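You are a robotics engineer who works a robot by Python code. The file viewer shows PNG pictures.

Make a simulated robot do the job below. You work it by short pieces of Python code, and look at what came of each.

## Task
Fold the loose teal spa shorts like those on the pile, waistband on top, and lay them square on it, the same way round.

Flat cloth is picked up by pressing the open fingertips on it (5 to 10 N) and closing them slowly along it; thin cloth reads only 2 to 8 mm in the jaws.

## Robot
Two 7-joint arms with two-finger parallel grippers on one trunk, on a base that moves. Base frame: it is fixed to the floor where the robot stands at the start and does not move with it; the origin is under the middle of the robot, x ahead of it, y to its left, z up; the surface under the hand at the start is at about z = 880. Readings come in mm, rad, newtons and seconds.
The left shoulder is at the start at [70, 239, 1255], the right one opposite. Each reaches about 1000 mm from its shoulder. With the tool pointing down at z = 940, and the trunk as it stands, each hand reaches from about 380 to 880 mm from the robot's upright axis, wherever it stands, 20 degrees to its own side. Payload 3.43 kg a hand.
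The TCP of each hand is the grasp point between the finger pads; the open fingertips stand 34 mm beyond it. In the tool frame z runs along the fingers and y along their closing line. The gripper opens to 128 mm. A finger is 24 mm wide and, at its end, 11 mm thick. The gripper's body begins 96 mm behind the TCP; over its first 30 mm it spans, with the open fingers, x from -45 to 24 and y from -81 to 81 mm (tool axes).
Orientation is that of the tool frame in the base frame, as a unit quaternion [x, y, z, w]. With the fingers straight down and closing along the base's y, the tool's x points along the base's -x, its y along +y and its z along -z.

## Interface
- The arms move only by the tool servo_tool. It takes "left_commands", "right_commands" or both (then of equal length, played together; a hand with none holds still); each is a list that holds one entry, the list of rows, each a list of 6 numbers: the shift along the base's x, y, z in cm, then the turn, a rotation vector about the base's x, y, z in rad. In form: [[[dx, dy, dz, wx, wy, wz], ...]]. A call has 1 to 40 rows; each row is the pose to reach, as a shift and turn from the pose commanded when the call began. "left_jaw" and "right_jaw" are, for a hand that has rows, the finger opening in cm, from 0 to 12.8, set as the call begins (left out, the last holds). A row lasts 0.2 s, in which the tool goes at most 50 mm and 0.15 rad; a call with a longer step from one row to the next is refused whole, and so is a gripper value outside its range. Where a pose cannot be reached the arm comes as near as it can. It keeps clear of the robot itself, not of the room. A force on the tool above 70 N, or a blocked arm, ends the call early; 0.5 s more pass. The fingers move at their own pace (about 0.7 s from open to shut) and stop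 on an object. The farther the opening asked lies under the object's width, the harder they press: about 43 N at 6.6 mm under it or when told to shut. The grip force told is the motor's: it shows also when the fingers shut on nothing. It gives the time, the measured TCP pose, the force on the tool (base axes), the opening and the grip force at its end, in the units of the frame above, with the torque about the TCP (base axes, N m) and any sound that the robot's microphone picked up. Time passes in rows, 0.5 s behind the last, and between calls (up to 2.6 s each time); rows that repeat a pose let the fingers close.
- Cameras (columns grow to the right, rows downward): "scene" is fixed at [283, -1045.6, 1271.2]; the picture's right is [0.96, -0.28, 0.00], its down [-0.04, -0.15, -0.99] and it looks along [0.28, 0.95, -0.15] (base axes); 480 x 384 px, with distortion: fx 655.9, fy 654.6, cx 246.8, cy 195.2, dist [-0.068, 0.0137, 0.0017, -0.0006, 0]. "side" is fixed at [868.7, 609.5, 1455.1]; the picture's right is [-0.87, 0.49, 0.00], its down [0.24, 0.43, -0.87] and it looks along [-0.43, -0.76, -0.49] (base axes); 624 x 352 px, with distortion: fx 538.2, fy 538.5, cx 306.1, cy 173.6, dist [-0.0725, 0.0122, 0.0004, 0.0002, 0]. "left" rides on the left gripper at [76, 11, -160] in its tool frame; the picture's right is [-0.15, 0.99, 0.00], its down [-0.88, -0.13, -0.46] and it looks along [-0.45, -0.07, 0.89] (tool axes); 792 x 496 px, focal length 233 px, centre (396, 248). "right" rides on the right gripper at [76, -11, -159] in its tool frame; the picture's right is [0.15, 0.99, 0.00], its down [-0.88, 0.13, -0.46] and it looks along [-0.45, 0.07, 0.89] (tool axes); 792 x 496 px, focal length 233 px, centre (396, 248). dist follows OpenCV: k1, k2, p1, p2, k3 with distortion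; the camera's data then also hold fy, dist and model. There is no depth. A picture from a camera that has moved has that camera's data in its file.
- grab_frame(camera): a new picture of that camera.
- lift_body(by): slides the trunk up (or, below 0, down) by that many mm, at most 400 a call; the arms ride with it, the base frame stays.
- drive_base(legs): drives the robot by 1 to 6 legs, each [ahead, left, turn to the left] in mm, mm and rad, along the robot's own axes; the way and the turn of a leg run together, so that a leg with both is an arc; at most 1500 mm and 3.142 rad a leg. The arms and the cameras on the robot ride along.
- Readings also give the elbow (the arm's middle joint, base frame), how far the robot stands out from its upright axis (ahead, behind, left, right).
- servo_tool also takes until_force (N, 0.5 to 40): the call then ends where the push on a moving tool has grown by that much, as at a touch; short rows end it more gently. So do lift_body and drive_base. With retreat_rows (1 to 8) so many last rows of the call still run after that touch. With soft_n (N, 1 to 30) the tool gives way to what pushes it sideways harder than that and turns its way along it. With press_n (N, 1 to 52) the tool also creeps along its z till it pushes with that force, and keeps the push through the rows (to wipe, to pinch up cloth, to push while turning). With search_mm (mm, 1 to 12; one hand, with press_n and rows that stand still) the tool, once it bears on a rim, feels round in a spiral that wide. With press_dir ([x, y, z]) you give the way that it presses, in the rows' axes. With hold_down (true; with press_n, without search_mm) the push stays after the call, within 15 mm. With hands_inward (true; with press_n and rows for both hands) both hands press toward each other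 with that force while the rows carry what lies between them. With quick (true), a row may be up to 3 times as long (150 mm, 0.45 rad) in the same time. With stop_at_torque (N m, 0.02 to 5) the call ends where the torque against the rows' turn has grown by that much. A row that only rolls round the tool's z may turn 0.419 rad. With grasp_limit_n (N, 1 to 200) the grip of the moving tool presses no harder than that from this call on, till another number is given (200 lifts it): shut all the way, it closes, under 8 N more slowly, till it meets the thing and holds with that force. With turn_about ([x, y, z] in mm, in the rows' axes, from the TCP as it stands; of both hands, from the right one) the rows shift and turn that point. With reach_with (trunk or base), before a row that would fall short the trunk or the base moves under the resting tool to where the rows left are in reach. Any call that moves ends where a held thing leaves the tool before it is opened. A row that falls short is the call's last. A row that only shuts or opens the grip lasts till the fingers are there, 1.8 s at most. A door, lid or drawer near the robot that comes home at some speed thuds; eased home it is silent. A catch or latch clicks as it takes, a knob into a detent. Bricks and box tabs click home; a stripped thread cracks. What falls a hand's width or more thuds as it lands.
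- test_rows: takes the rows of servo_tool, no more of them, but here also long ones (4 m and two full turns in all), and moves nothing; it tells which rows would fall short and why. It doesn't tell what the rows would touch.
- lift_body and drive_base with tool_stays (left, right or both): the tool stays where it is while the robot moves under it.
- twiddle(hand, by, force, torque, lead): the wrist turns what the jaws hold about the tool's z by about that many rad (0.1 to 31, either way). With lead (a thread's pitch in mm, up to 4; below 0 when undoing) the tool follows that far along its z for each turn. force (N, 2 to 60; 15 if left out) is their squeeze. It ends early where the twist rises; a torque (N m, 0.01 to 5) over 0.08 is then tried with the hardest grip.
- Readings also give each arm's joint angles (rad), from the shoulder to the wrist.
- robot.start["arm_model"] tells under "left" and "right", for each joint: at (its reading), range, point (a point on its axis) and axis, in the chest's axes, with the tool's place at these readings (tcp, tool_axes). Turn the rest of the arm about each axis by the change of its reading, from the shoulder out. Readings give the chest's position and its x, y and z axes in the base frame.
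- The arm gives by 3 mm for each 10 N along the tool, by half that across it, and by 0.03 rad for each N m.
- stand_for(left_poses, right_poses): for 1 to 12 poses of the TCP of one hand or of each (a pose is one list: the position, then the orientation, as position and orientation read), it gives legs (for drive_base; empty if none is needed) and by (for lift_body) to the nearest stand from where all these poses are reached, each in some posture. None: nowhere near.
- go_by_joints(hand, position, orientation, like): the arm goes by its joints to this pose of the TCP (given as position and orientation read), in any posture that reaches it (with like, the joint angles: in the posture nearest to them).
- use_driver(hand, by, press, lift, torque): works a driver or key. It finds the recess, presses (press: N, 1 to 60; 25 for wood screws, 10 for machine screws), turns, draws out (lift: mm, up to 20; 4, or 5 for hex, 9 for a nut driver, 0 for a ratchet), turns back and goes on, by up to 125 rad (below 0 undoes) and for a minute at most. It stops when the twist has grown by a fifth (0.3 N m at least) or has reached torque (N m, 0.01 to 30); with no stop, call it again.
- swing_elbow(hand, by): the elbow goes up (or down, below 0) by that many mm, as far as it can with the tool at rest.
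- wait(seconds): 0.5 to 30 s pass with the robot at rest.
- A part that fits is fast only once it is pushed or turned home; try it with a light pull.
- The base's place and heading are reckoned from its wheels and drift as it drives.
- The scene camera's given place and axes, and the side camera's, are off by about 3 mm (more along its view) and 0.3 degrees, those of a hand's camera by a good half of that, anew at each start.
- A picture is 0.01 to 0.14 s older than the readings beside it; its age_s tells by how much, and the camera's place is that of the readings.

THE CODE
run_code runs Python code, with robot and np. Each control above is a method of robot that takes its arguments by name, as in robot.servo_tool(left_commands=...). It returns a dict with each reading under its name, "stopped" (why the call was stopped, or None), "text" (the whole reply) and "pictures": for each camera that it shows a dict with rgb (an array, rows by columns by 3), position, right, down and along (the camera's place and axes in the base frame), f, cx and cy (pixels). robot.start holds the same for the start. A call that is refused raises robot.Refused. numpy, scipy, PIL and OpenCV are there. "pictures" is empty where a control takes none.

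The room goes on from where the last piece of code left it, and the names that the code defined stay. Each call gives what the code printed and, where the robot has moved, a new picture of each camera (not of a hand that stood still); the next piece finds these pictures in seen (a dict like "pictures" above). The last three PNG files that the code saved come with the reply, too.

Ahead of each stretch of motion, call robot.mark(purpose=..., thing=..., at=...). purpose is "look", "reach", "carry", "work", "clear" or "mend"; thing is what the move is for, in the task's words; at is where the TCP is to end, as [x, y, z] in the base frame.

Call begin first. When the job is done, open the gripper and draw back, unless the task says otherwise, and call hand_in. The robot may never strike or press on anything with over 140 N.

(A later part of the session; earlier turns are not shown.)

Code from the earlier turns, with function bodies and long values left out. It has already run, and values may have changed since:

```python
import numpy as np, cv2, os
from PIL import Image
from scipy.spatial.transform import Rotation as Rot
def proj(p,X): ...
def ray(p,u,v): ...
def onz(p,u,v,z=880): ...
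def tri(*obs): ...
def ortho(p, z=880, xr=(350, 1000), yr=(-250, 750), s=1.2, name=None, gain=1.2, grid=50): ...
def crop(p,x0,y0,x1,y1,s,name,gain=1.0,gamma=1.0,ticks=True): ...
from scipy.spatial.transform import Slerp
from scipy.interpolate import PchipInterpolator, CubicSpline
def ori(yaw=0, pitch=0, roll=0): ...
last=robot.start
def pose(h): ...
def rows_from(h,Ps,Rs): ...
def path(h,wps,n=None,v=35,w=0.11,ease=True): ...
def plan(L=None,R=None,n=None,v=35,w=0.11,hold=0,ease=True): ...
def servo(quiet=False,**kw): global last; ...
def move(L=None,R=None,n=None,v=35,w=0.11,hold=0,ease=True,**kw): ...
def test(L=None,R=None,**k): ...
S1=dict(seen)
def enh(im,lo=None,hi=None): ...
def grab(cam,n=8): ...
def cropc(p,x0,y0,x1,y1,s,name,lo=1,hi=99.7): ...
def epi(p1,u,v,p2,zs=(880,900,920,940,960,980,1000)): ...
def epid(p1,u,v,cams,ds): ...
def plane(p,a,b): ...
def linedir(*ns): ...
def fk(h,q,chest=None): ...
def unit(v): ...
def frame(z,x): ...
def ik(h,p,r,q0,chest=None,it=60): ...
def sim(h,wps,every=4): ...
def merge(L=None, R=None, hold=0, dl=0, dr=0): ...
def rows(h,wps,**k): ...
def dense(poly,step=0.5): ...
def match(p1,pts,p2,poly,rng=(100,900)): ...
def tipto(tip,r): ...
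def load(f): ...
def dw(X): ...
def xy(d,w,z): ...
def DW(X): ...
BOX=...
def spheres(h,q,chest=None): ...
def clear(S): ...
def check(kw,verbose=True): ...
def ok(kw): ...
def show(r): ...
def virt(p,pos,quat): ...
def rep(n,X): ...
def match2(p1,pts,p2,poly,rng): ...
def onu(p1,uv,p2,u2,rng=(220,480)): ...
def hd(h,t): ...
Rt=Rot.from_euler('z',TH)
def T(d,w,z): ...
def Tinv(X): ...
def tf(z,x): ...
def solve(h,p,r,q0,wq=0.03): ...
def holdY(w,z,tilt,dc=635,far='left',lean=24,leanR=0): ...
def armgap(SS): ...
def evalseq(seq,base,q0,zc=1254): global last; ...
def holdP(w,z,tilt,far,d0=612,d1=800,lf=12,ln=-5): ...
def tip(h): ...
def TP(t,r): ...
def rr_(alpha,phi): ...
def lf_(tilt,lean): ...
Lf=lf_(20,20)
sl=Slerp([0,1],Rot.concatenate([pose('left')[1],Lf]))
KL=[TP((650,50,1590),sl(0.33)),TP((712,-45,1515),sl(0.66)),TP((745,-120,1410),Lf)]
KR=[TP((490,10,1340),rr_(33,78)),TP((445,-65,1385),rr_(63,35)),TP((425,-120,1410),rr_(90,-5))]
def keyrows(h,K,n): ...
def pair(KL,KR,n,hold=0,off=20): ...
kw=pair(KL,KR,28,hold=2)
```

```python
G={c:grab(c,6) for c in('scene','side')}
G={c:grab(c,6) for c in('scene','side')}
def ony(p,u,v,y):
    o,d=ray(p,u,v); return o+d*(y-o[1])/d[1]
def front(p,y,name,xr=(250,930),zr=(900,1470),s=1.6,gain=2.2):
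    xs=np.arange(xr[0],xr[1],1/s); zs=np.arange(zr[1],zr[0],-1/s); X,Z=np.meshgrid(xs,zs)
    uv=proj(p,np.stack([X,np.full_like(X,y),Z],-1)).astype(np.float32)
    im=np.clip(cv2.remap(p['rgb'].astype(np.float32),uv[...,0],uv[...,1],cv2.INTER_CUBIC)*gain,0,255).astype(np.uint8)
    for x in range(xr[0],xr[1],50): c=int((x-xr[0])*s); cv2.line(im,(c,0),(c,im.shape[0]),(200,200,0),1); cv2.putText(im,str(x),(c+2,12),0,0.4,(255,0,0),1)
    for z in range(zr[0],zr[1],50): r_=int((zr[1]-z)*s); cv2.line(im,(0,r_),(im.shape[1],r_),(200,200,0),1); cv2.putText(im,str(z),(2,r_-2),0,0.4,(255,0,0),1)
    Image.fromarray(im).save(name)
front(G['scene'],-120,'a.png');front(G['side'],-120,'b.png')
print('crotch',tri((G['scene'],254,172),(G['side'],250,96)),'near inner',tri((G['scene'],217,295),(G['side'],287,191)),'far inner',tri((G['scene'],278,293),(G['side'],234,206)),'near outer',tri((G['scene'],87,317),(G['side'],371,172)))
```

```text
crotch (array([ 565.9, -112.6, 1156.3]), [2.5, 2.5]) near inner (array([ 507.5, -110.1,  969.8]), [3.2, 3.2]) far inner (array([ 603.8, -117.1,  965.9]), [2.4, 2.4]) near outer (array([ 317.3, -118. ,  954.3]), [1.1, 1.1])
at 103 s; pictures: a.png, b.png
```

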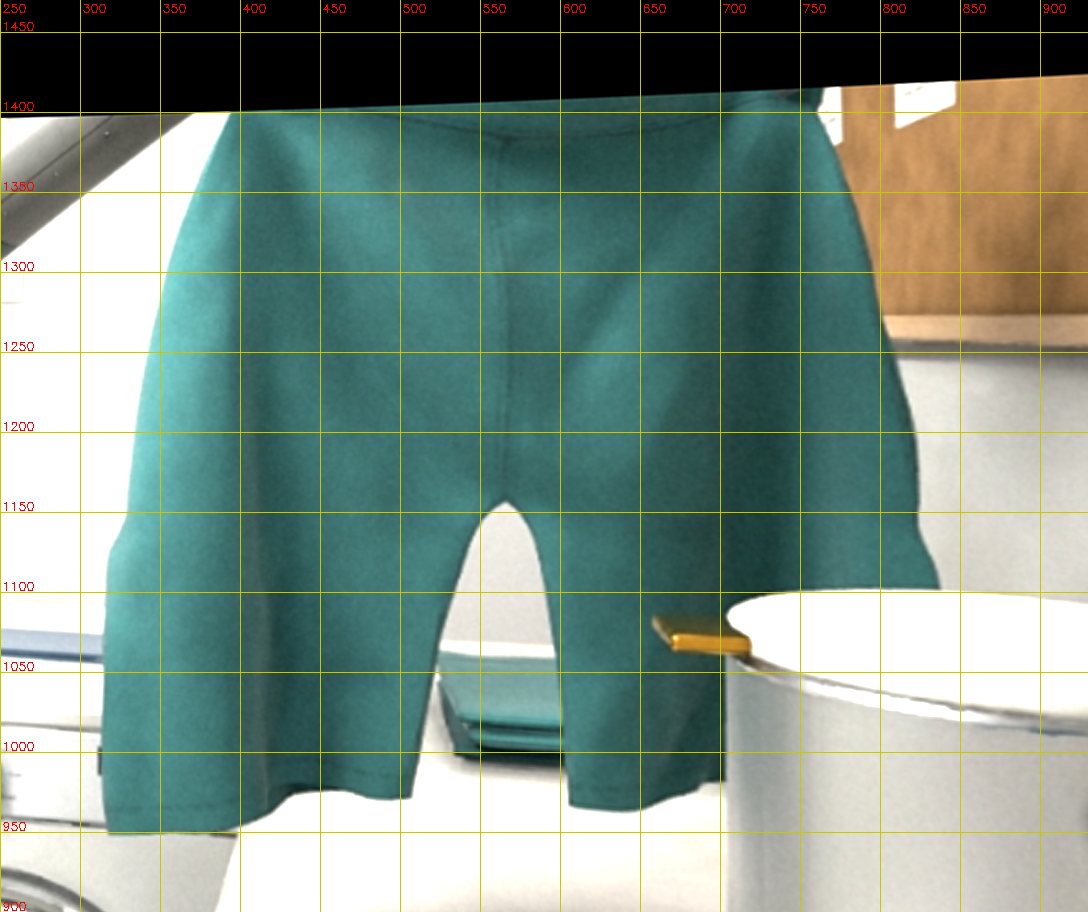

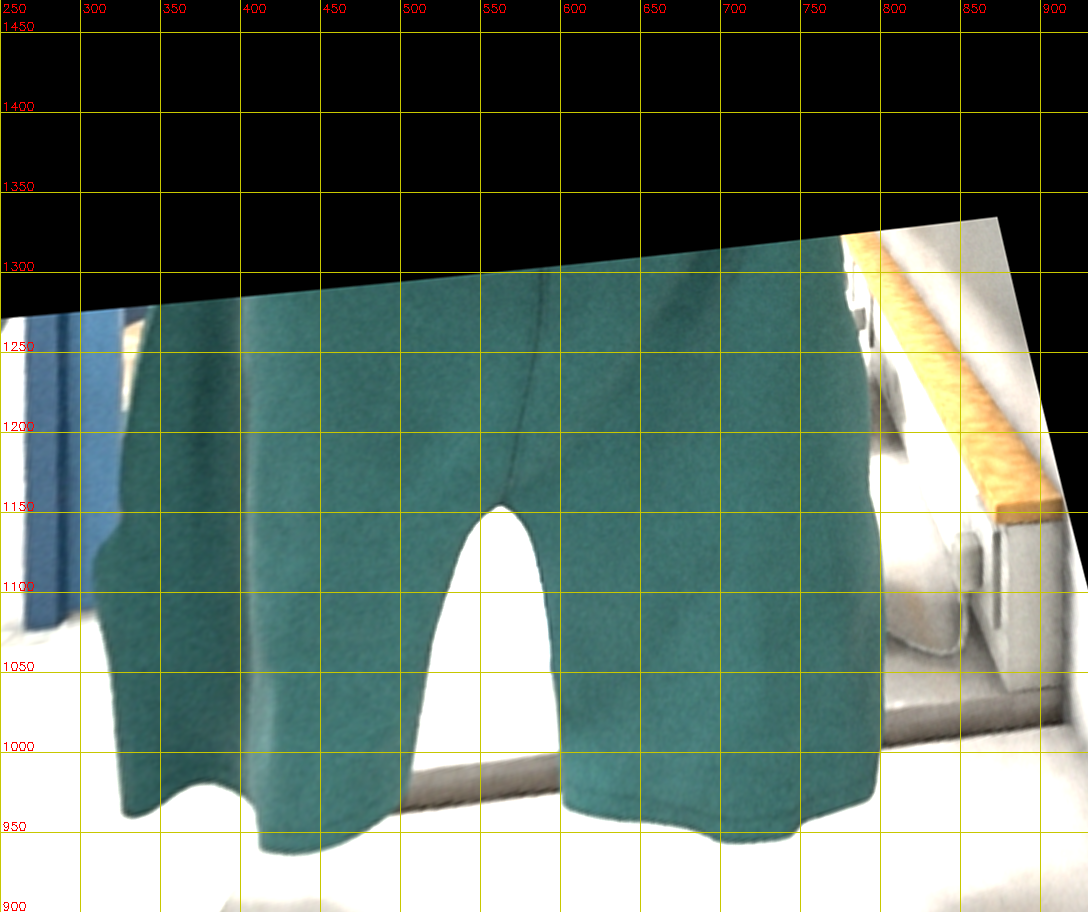

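```python
def holdY2(w,z,tl,tr,dc=652,half=163,lean=20):
    return {'left':(T(dc+half+5,w,z),Rt*lf_(tl,lean)),'right':(T(dc-half+3,w,z),Rt*rr_(90,-tr))}
q0={h:last[h+'_joint angles'] for h in('left','right')}
for base in((70,170,-11.3),(75,170,-18)):
    print(base)
    evalseq([('stay',{h:(tip(h),pose(h)[1]) for h in q0}),('start',holdY2(-135,1350,42,5)),('mid',holdY2(100,1110,25,5)),('end',holdY2(330,884,5,3))],base,q0)
print(last['chest position'],last['robot x, y, heading'])
```

```text
(70, 170, -11.3)
stay: l q[2.4, -0.1, -1.9, 0.9, -0.9, 1.3, -1.9] e0/0.00 board214 | r q[2.7, 0.6, -1.8, 1.8, -0.6, 1.9, 1.0] e0/0.00 cupboard251 | arms 84 hands 55
start: l q[2.1, -0.3, -1.7, 0.6, -0.9, 1.0, -2.2] e0/0.00 board149 | r q[2.7, 0.8, -2.0, 1.9, -0.8, 1.9, 1.0] e0/0.00 cupboard147 | arms 134 hands 100
mid: l q[2.0, 0.2, -2.1, 1.4, -1.2, 0.7, -2.0] e0/0.00 board149 | r q[2.3, 0.3, -2.0, 2.2, -1.1, 1.2, 1.6] e0/0.00 cupboard146 | arms 99 hands 69
end: l q[1.8, 0.4, -2.4, 1.5, -1.6, 0.6, -1.9] e0/0.00 pile58 | r q[1.8, -0.3, -2.1, 1.7, -1.3, 1.0, 1.8] e0/0.00 pile99 | arms 79 hands 54
(75, 170, -18)
stay: l q[2.4, 0.1, -1.9, 1.1, -1.0, 1.3, -1.8] e0/0.00 board214 | r q[2.7, 0.6, -1.8, 1.8, -0.6, 1.8, 0.9] e0/0.00 cupboard259 | arms 84 hands 55
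start: l q[2.1, -0.1, -1.8, 0.9, -1.0, 0.9, -2.0] e0/0.00 board149 | r q[2.6, 0.7, -1.9, 1.8, -0.8, 1.8, 0.9] e0/0.00 cupboard147 | arms 134 hands 100
mid: l q[2.1, 0.4, -2.1, 1.6, -1.3, 0.7, -1.9] e0/0.00 board149 | r q[2.3, 0.2, -2.0, 2.1, -1.0, 1.2, 1.5] e0/0.00 cupboard171 | arms 99 hands 69
end: l q[1.9, 0.5, -2.4, 1.7, -1.7, 0.7, -1.8] e0/0.00 pile58 | r q[1.8, -0.4, -2.0, 1.6, -1.4, 1.1, 1.8] e0/0.00 pile99 | arms 81 hands 54
[5.0, -0.9, 1254.5] [1.3, 3.3, -0.0]
at 103 s; pictures: none, as the robot has not moved
```

```python
def drive_to(d,w,head,**kw):
    global last
    x,y,th=last['robot x, y, heading']; tg=T(d,w,0)[:2]-[x,y]; dth=np.radians(head)-th
    v=Rot.from_euler('z',-(th+dth/2)).apply([*tg,0])[:2]/(np.sinc(dth/2/np.pi))
    print('leg',v.round(),round(dth,3))
    last=robot.drive_base(legs=[[float(v[0]),float(v[1]),float(dth)]],**kw); show(last); print(last['robot x, y, heading'],Tinv([*last['robot x, y, heading'][:2],0]).round(),last['chest position'])
robot.mark(purpose="carry",thing="loose teal spa shorts",at=[float(x) for x in pose('left')[0]])
drive_to(68,170,-12.5,tool_stays='both')
```

```text
leg [ 82. 160.] -0.218
t 107.2 stopped None
left [729.7, -115.4, 1440.2] [-0.025, 0.97, -0.173, 0.168] F [0.2, 0.4, -1.9] w 3.1 43.3 elbow [506.0, 259.0, 1557.0] q [2.379, -0.024, -1.883, 0.983, -0.93, 1.333, -1.892]
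right [421.9, -121.4, 1443.7] [0.999, -0.003, 0.0, 0.042] F [0.9, 0.3, -1.4] w 3.1 43.1 elbow [218.0, -354.0, 1585.0] q [2.714, 0.623, -1.827, 1.829, -0.632, 1.847, 0.956]
[96.9, 150.2, -0.222] [ 66. 166.   0.] [102.0, 146.9, 1254.5]
at 108 s; pictures: scene, right, left, side
```

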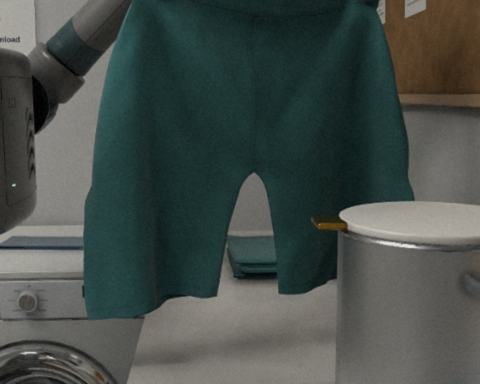

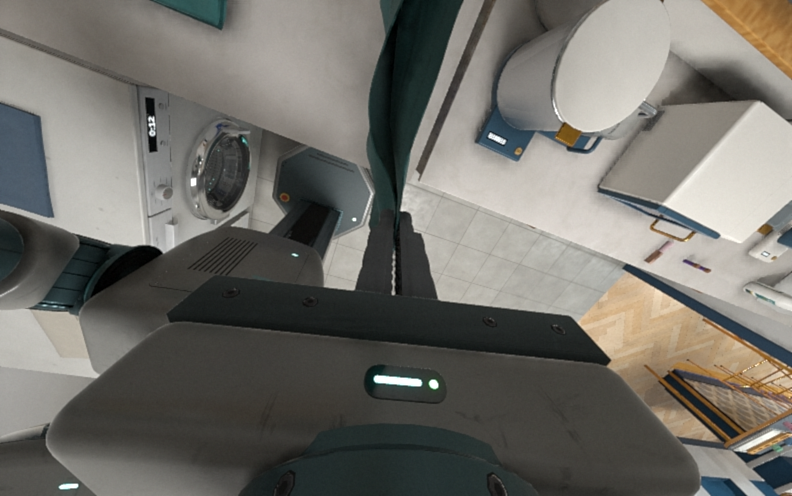

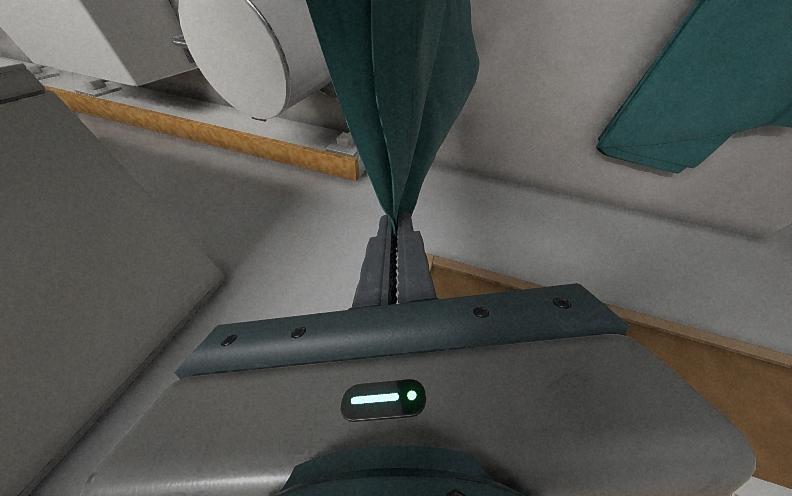

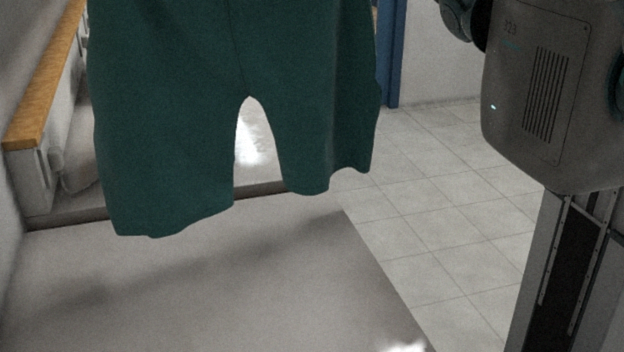

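```python
def orthoT(p,z=880,dr=(340,1010),wr=(-230,700),s=1.4,name=None,gain=1.3,grid=50):
    ds=np.arange(dr[1],dr[0],-1/s); ws=np.arange(wr[1],wr[0],-1/s); W,D=np.meshgrid(ws,ds)
    X=np.stack([D,W,np.full_like(D,z)],-1)@Rt.as_matrix().T
    uv=proj(p,X).astype(np.float32)
    im=np.clip(cv2.remap(p['rgb'].astype(np.float32),uv[...,0],uv[...,1],cv2.INTER_CUBIC)*gain,0,255).astype(np.uint8)
    if grid:
        ov=im.copy()
        dl=range(int(np.ceil(dr[0]/grid)*grid),dr[1],grid); wl=range(int(np.ceil(wr[0]/grid)*grid),wr[1],grid)
        for x in dl: r_=int(round((dr[1]-x)*s)); cv2.line(ov,(0,r_),(im.shape[1],r_),(255,255,0),1)
        for y in wl: c=int(round((wr[1]-y)*s)); cv2.line(ov,(c,0),(c,im.shape[0]),(255,255,0),1)
        im=cv2.addWeighted(ov,0.3,im,0.7,0)
        for x in dl: cv2.putText(im,str(x),(2,int(round((dr[1]-x)*s))-2),0,0.4,(255,0,0),1)
        for y in wl: cv2.putText(im,str(y),(int(round((wr[1]-y)*s))+2,12),0,0.4,(255,0,0),1)
    if name: Image.fromarray(im).save(name)
    return im
G={c:grab(c,6) for c in('left','right')}
orthoT(G['right'],name='a.png',wr=(-330,600),gain=1.5);orthoT(G['left'],z=922,name='b.png',wr=(-330,700),s=1.3,gain=1.6);orthoT(S1['left'],z=922,name='c.png',dr=(520,920),wr=(320,700),s=2.5,gain=1.8)
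```

```text
at 108 s; pictures: a.png, b.png, c.png
```

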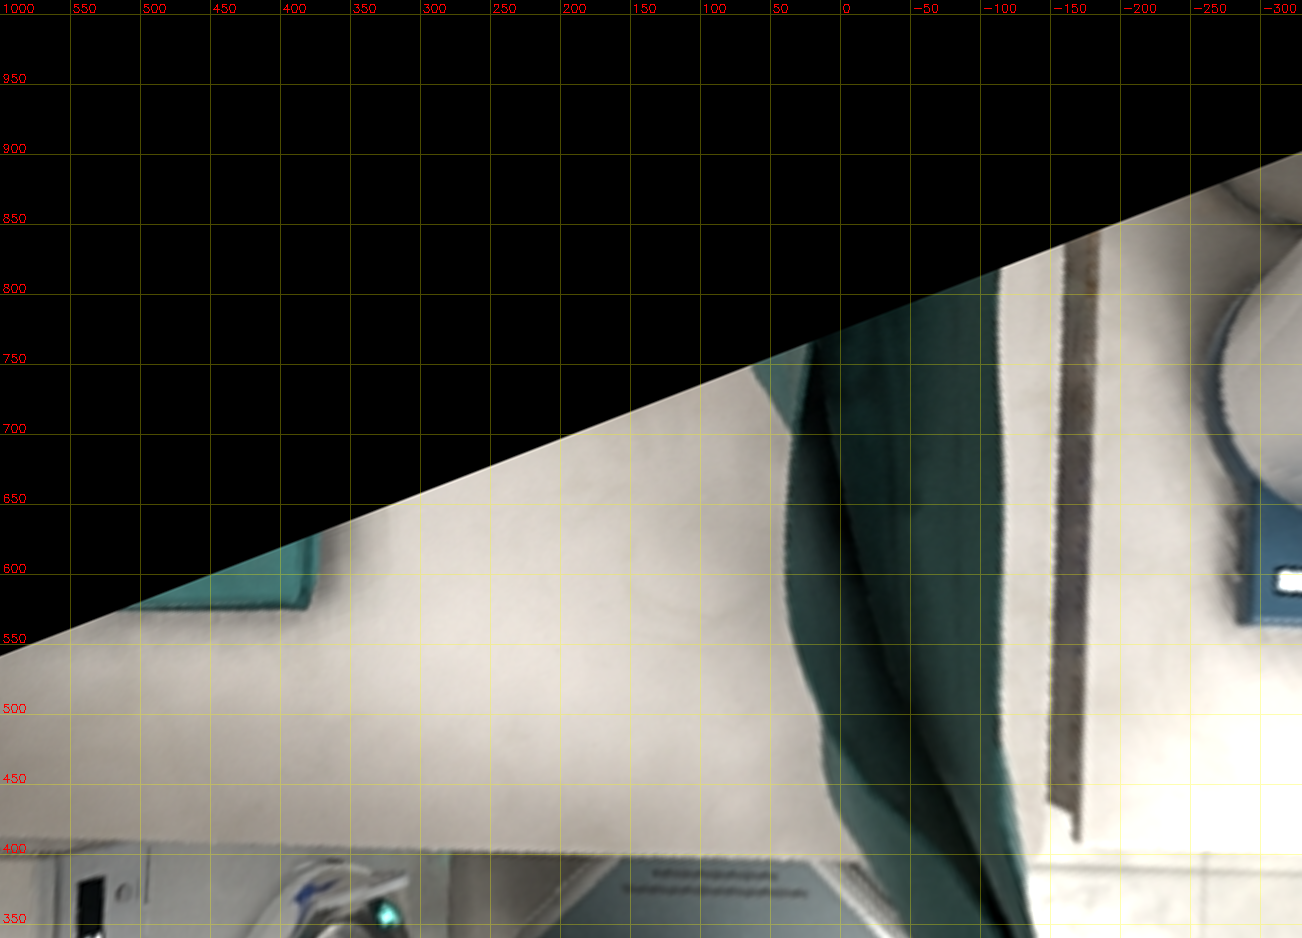

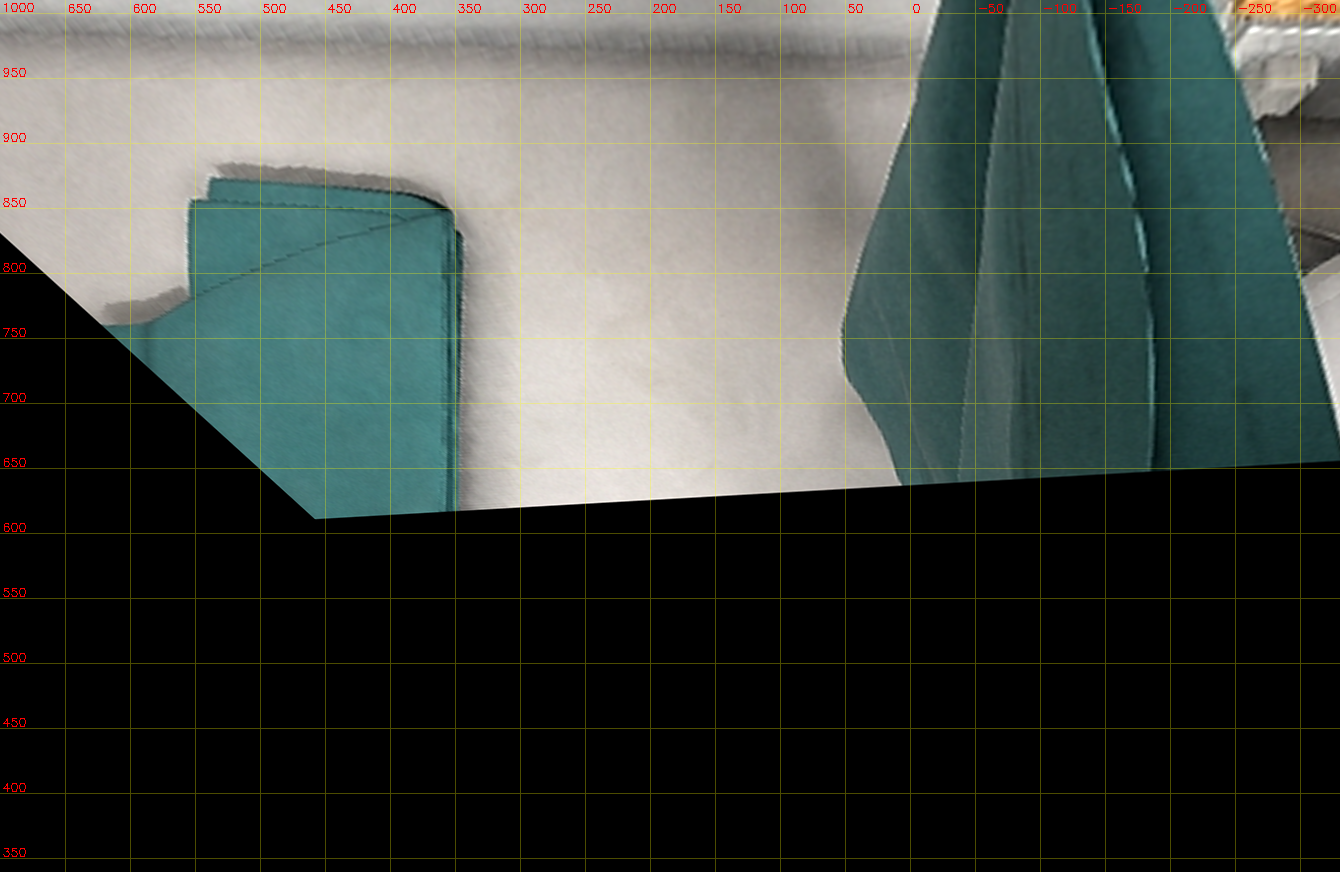

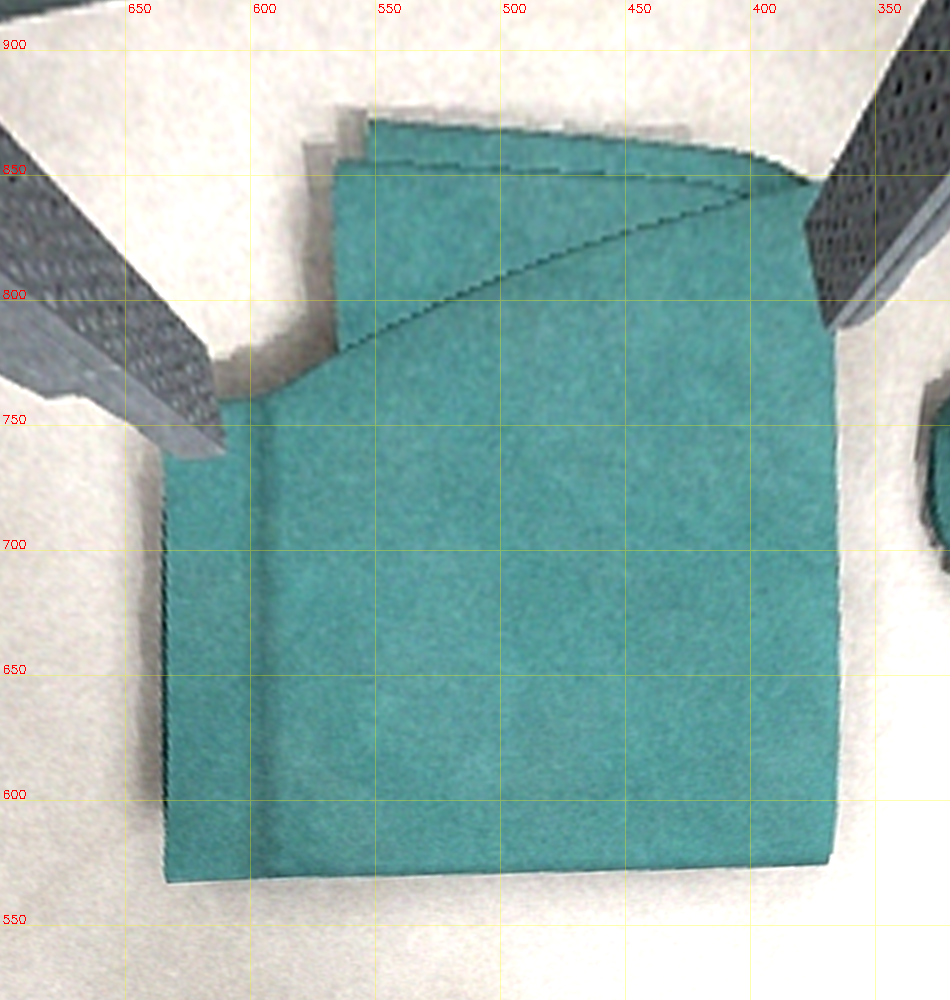

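```python
BOX['pile']=((568,358,880),(880,640,925))
def HY(w,z,tl,tr,dc=663,half=164):
    h=holdY2(w,z,tl,tr,dc,half); return TP(*h['left']),TP(*h['right'])
a,b=HY(-138,1368,40,5)
kw=pair([a],[b],12,hold=1); good=ok(kw)
if good:
    robot.mark(purpose="work",thing="loose teal spa shorts",at=[float(x) for x in a[0]])
    r=servo(**kw)
```

```text
grip distance [315. 316. 318. 320. 322. 324.]
max step 1.74 0.039 total turn 0.39
max step 1.24 0.019 total turn 0.19
rows 13 arm-arm 58 at 0 ik err {'left': np.float64(5.8), 'right': np.float64(0.0)} {'left': [2.05, -0.4, -1.71, 0.17, -0.87, 1.23, -2.35], 'right': [2.63, 0.77, -1.96, 1.79, -0.83, 1.88, 0.92]}
every row is in reach
t 112.0 stopped None
left [782.4, -275.2, 1393.1] [0.029, 0.927, -0.351, 0.132] F [-0.1, 1.1, -2.8] w 3.1 43.0 elbow [523.0, 127.0, 1443.0] q [2.073, -0.321, -1.703, 0.379, -0.909, 1.157, -2.243]
right [466.0, -230.5, 1401.6] [0.994, -0.096, -0.005, 0.044] F [0.3, 0.4, -0.3] w 3.1 42.7 elbow [215.0, -409.0, 1535.0] q [2.634, 0.777, -1.943, 1.799, -0.829, 1.887, 0.93]
at 112 s; pictures: scene, right, left, side
```

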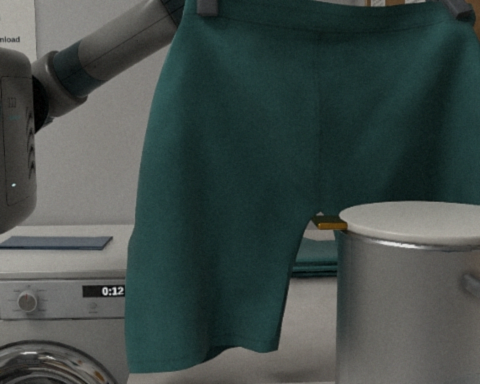

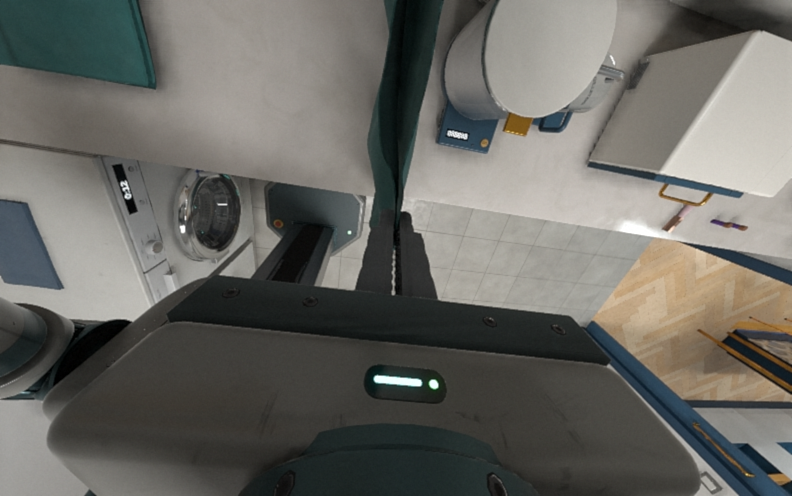

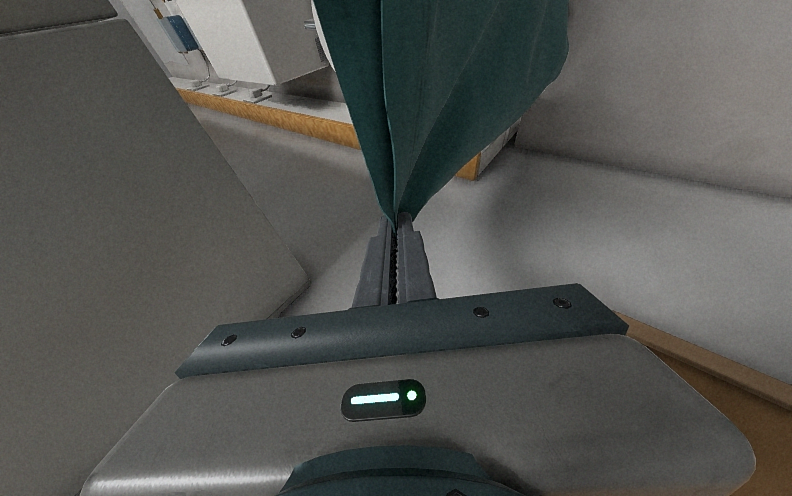

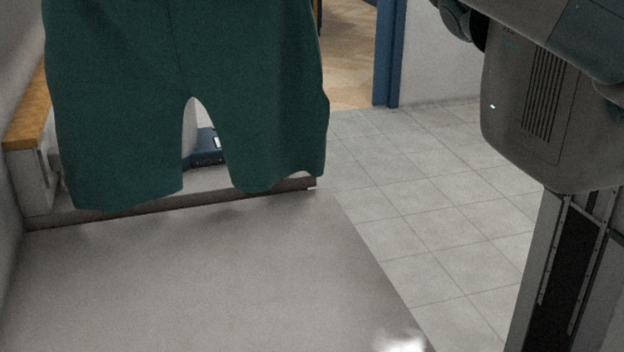

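```python
K=[HY(*k) for k in((-124,1338,40,5),(-86,1302,38,5),(-15,1238,34,5),(120,1105,25,5),(250,970,12,4),(301,912,4,2),(320,889,2,2))]
kw=plan([k[0] for k in K],[k[1] for k in K],n=28,hold=1); good=ok(kw)
if good:
    robot.mark(purpose="work",thing="loose teal spa shorts",at=[float(x) for x in K[-1][0][0]])
    r=servo(**kw)
```

```text
('left', 'pile') min 68 at row 27 end 68
rows 29 arm-arm 55 at 27 ik err {'left': np.float64(0.0), 'right': np.float64(0.0)} {'left': [1.84, 0.37, -2.4, 1.49, -1.57, 0.69, -1.96], 'right': [1.89, -0.3, -2.16, 1.69, -1.26, 0.92, 1.75]}
every row is in reach
t 119.6 stopped None
left [866.3, 157.1, 922.6] [0.096, 0.98, -0.037, 0.17] F [-0.6, -0.8, 3.4] w 3.1 42.8 elbow [640.0, 444.0, 1304.0] q [1.742, 0.468, -2.171, 1.515, -1.717, 0.864, -1.96]
right [555.9, 219.1, 925.3] [0.995, -0.098, -0.002, 0.021] F [0.0, -1.2, 5.6] w 3.2 43.1 elbow [531.0, -56.0, 1344.0] q [1.831, -0.257, -2.077, 1.705, -1.353, 1.023, 1.799]
at 120 s; pictures: scene, right, left, side
```

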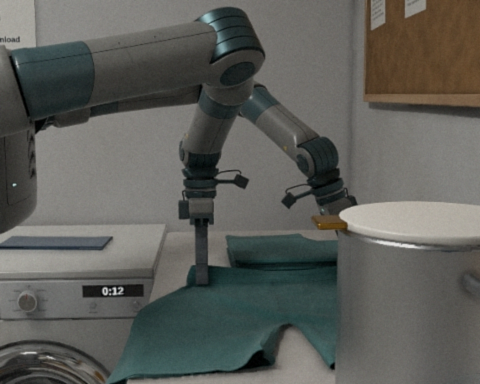

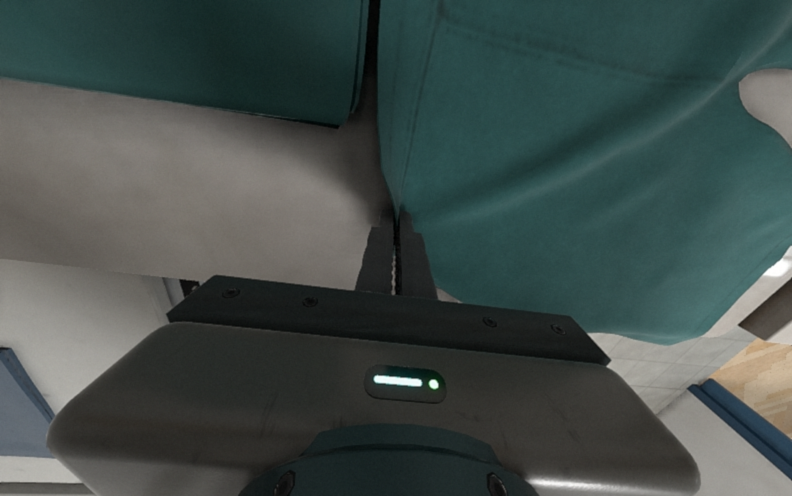

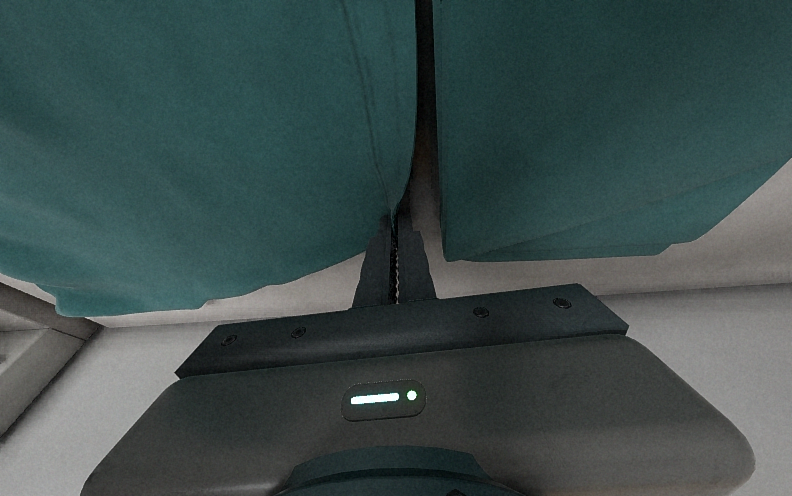

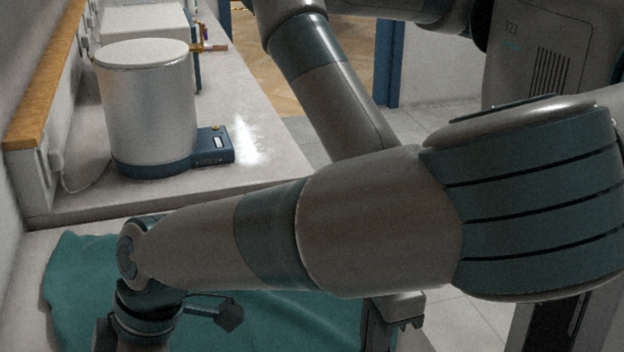

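```python
def down(xdir,lean_d=0,lean_w=0):
    return tf((np.tan(np.radians(lean_d)),np.tan(np.radians(lean_w)),-1),xdir)
pl,rl=pose('left');pr,rr=pose('right')
RL=down((0,-1,0)); RR=down((0,1,0))
robot.mark(purpose="clear",thing="loose teal spa shorts",at=[float(x) for x in pl+[0,0,70]])
up=lambda h:[[0,0,z,0,0,0] for z in(0,0.1,0.5,1.6,3.6,6.5)]
r=servo(left_commands=[up('left')],right_commands=[up('right')],left_jaw=2.4,right_jaw=2.4,quiet=True)
L=[TP(T(790,320,1040),Slerp([0,1],Rot.concatenate([rl,RL]))(0.25)),TP(T(560,300,1100),RL)]
R=[TP(T(495,200,1040),Slerp([0,1],Rot.concatenate([rr,RR]))(0.3)),TP(T(490,-60,1100),RR)]
kw=plan(L,R,n=16); good=ok(kw)
if good:
    robot.mark(purpose="reach",thing="near side seam of the shorts",at=[float(x) for x in L[-1][0]])
    r=servo(**kw,left_jaw=5.0,right_jaw=5.0)
```

```text
rows 16 arm-arm 44 at 3 ik err {'left': np.float64(0.0), 'right': np.float64(0.0)} {'left': [2.25, 0.57, -2.1, 2.1, -1.13, 1.2, -0.24], 'right': [2.06, 0.85, -1.79, 2.31, -1.23, 1.47, -0.19]}
every row is in reach
t 128.0 stopped None
left [608.3, 184.8, 1133.5] [-0.635, 0.772, 0.002, 0.0] F [0.1, 0.1, 0.0] w 50.2 0.1 elbow [557.0, 501.0, 1485.0] q [2.276, 0.565, -2.129, 2.112, -1.11, 1.185, -0.25]
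right [469.4, -154.5, 1134.1] [0.775, 0.631, 0.0, -0.004] F [0.0, 0.4, 0.1] w 50.2 0.1 elbow [312.0, -455.0, 1390.0] q [2.053, 0.853, -1.773, 2.316, -1.223, 1.48, -0.178]
at 128 s; pictures: scene, right, left, side
```

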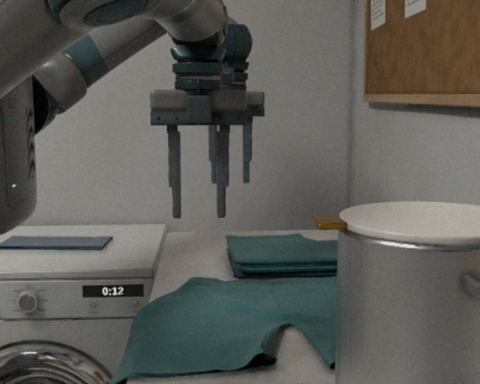

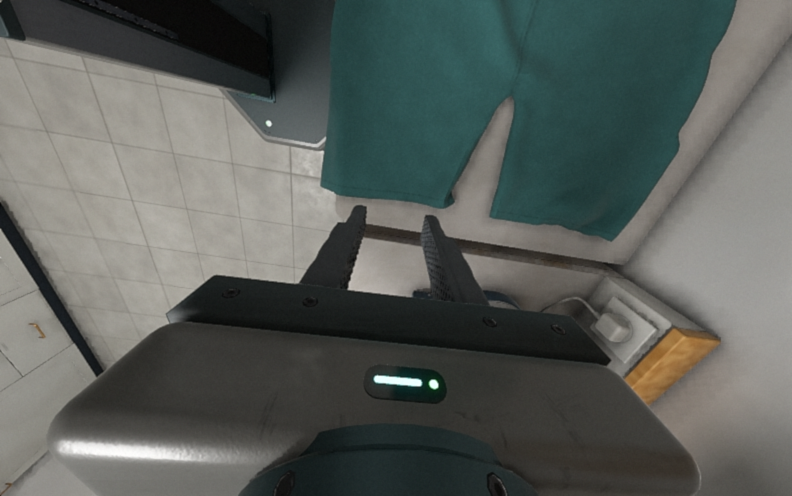

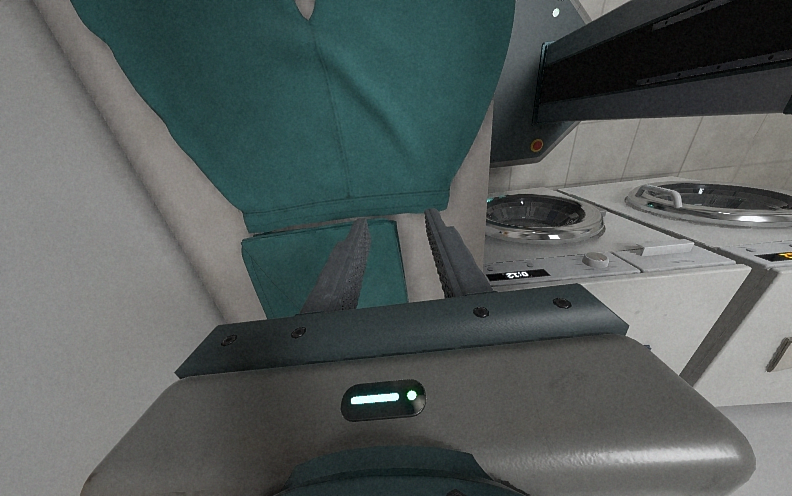

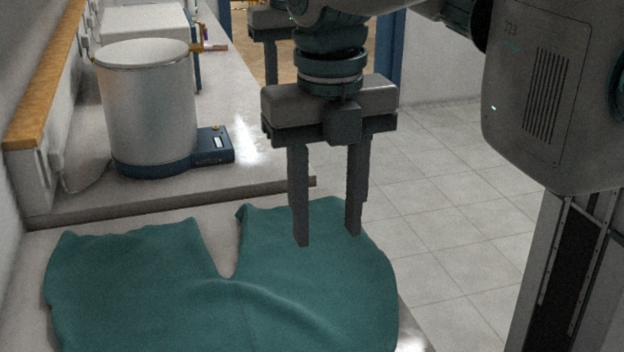

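```python
G={c:grab(c,8) for c in('left','right','side','scene')}
kwv=dict(z=888,dr=(340,1000),wr=(-200,420),s=1.6,gain=1.9)
a=orthoT(G['left'],**kwv);b=orthoT(G['right'],**kwv)
c0=int((420-110)*1.6); m=a.copy(); m[:,c0:]=b[:,c0:]
Image.fromarray(m).save('a.png')
orthoT(G['side'],name='b.png',**kwv)
crop(G['scene'],100,225,345,384,5,'c.png',2.0)
```

```text
at 128 s; pictures: a.png, b.png, c.png
```

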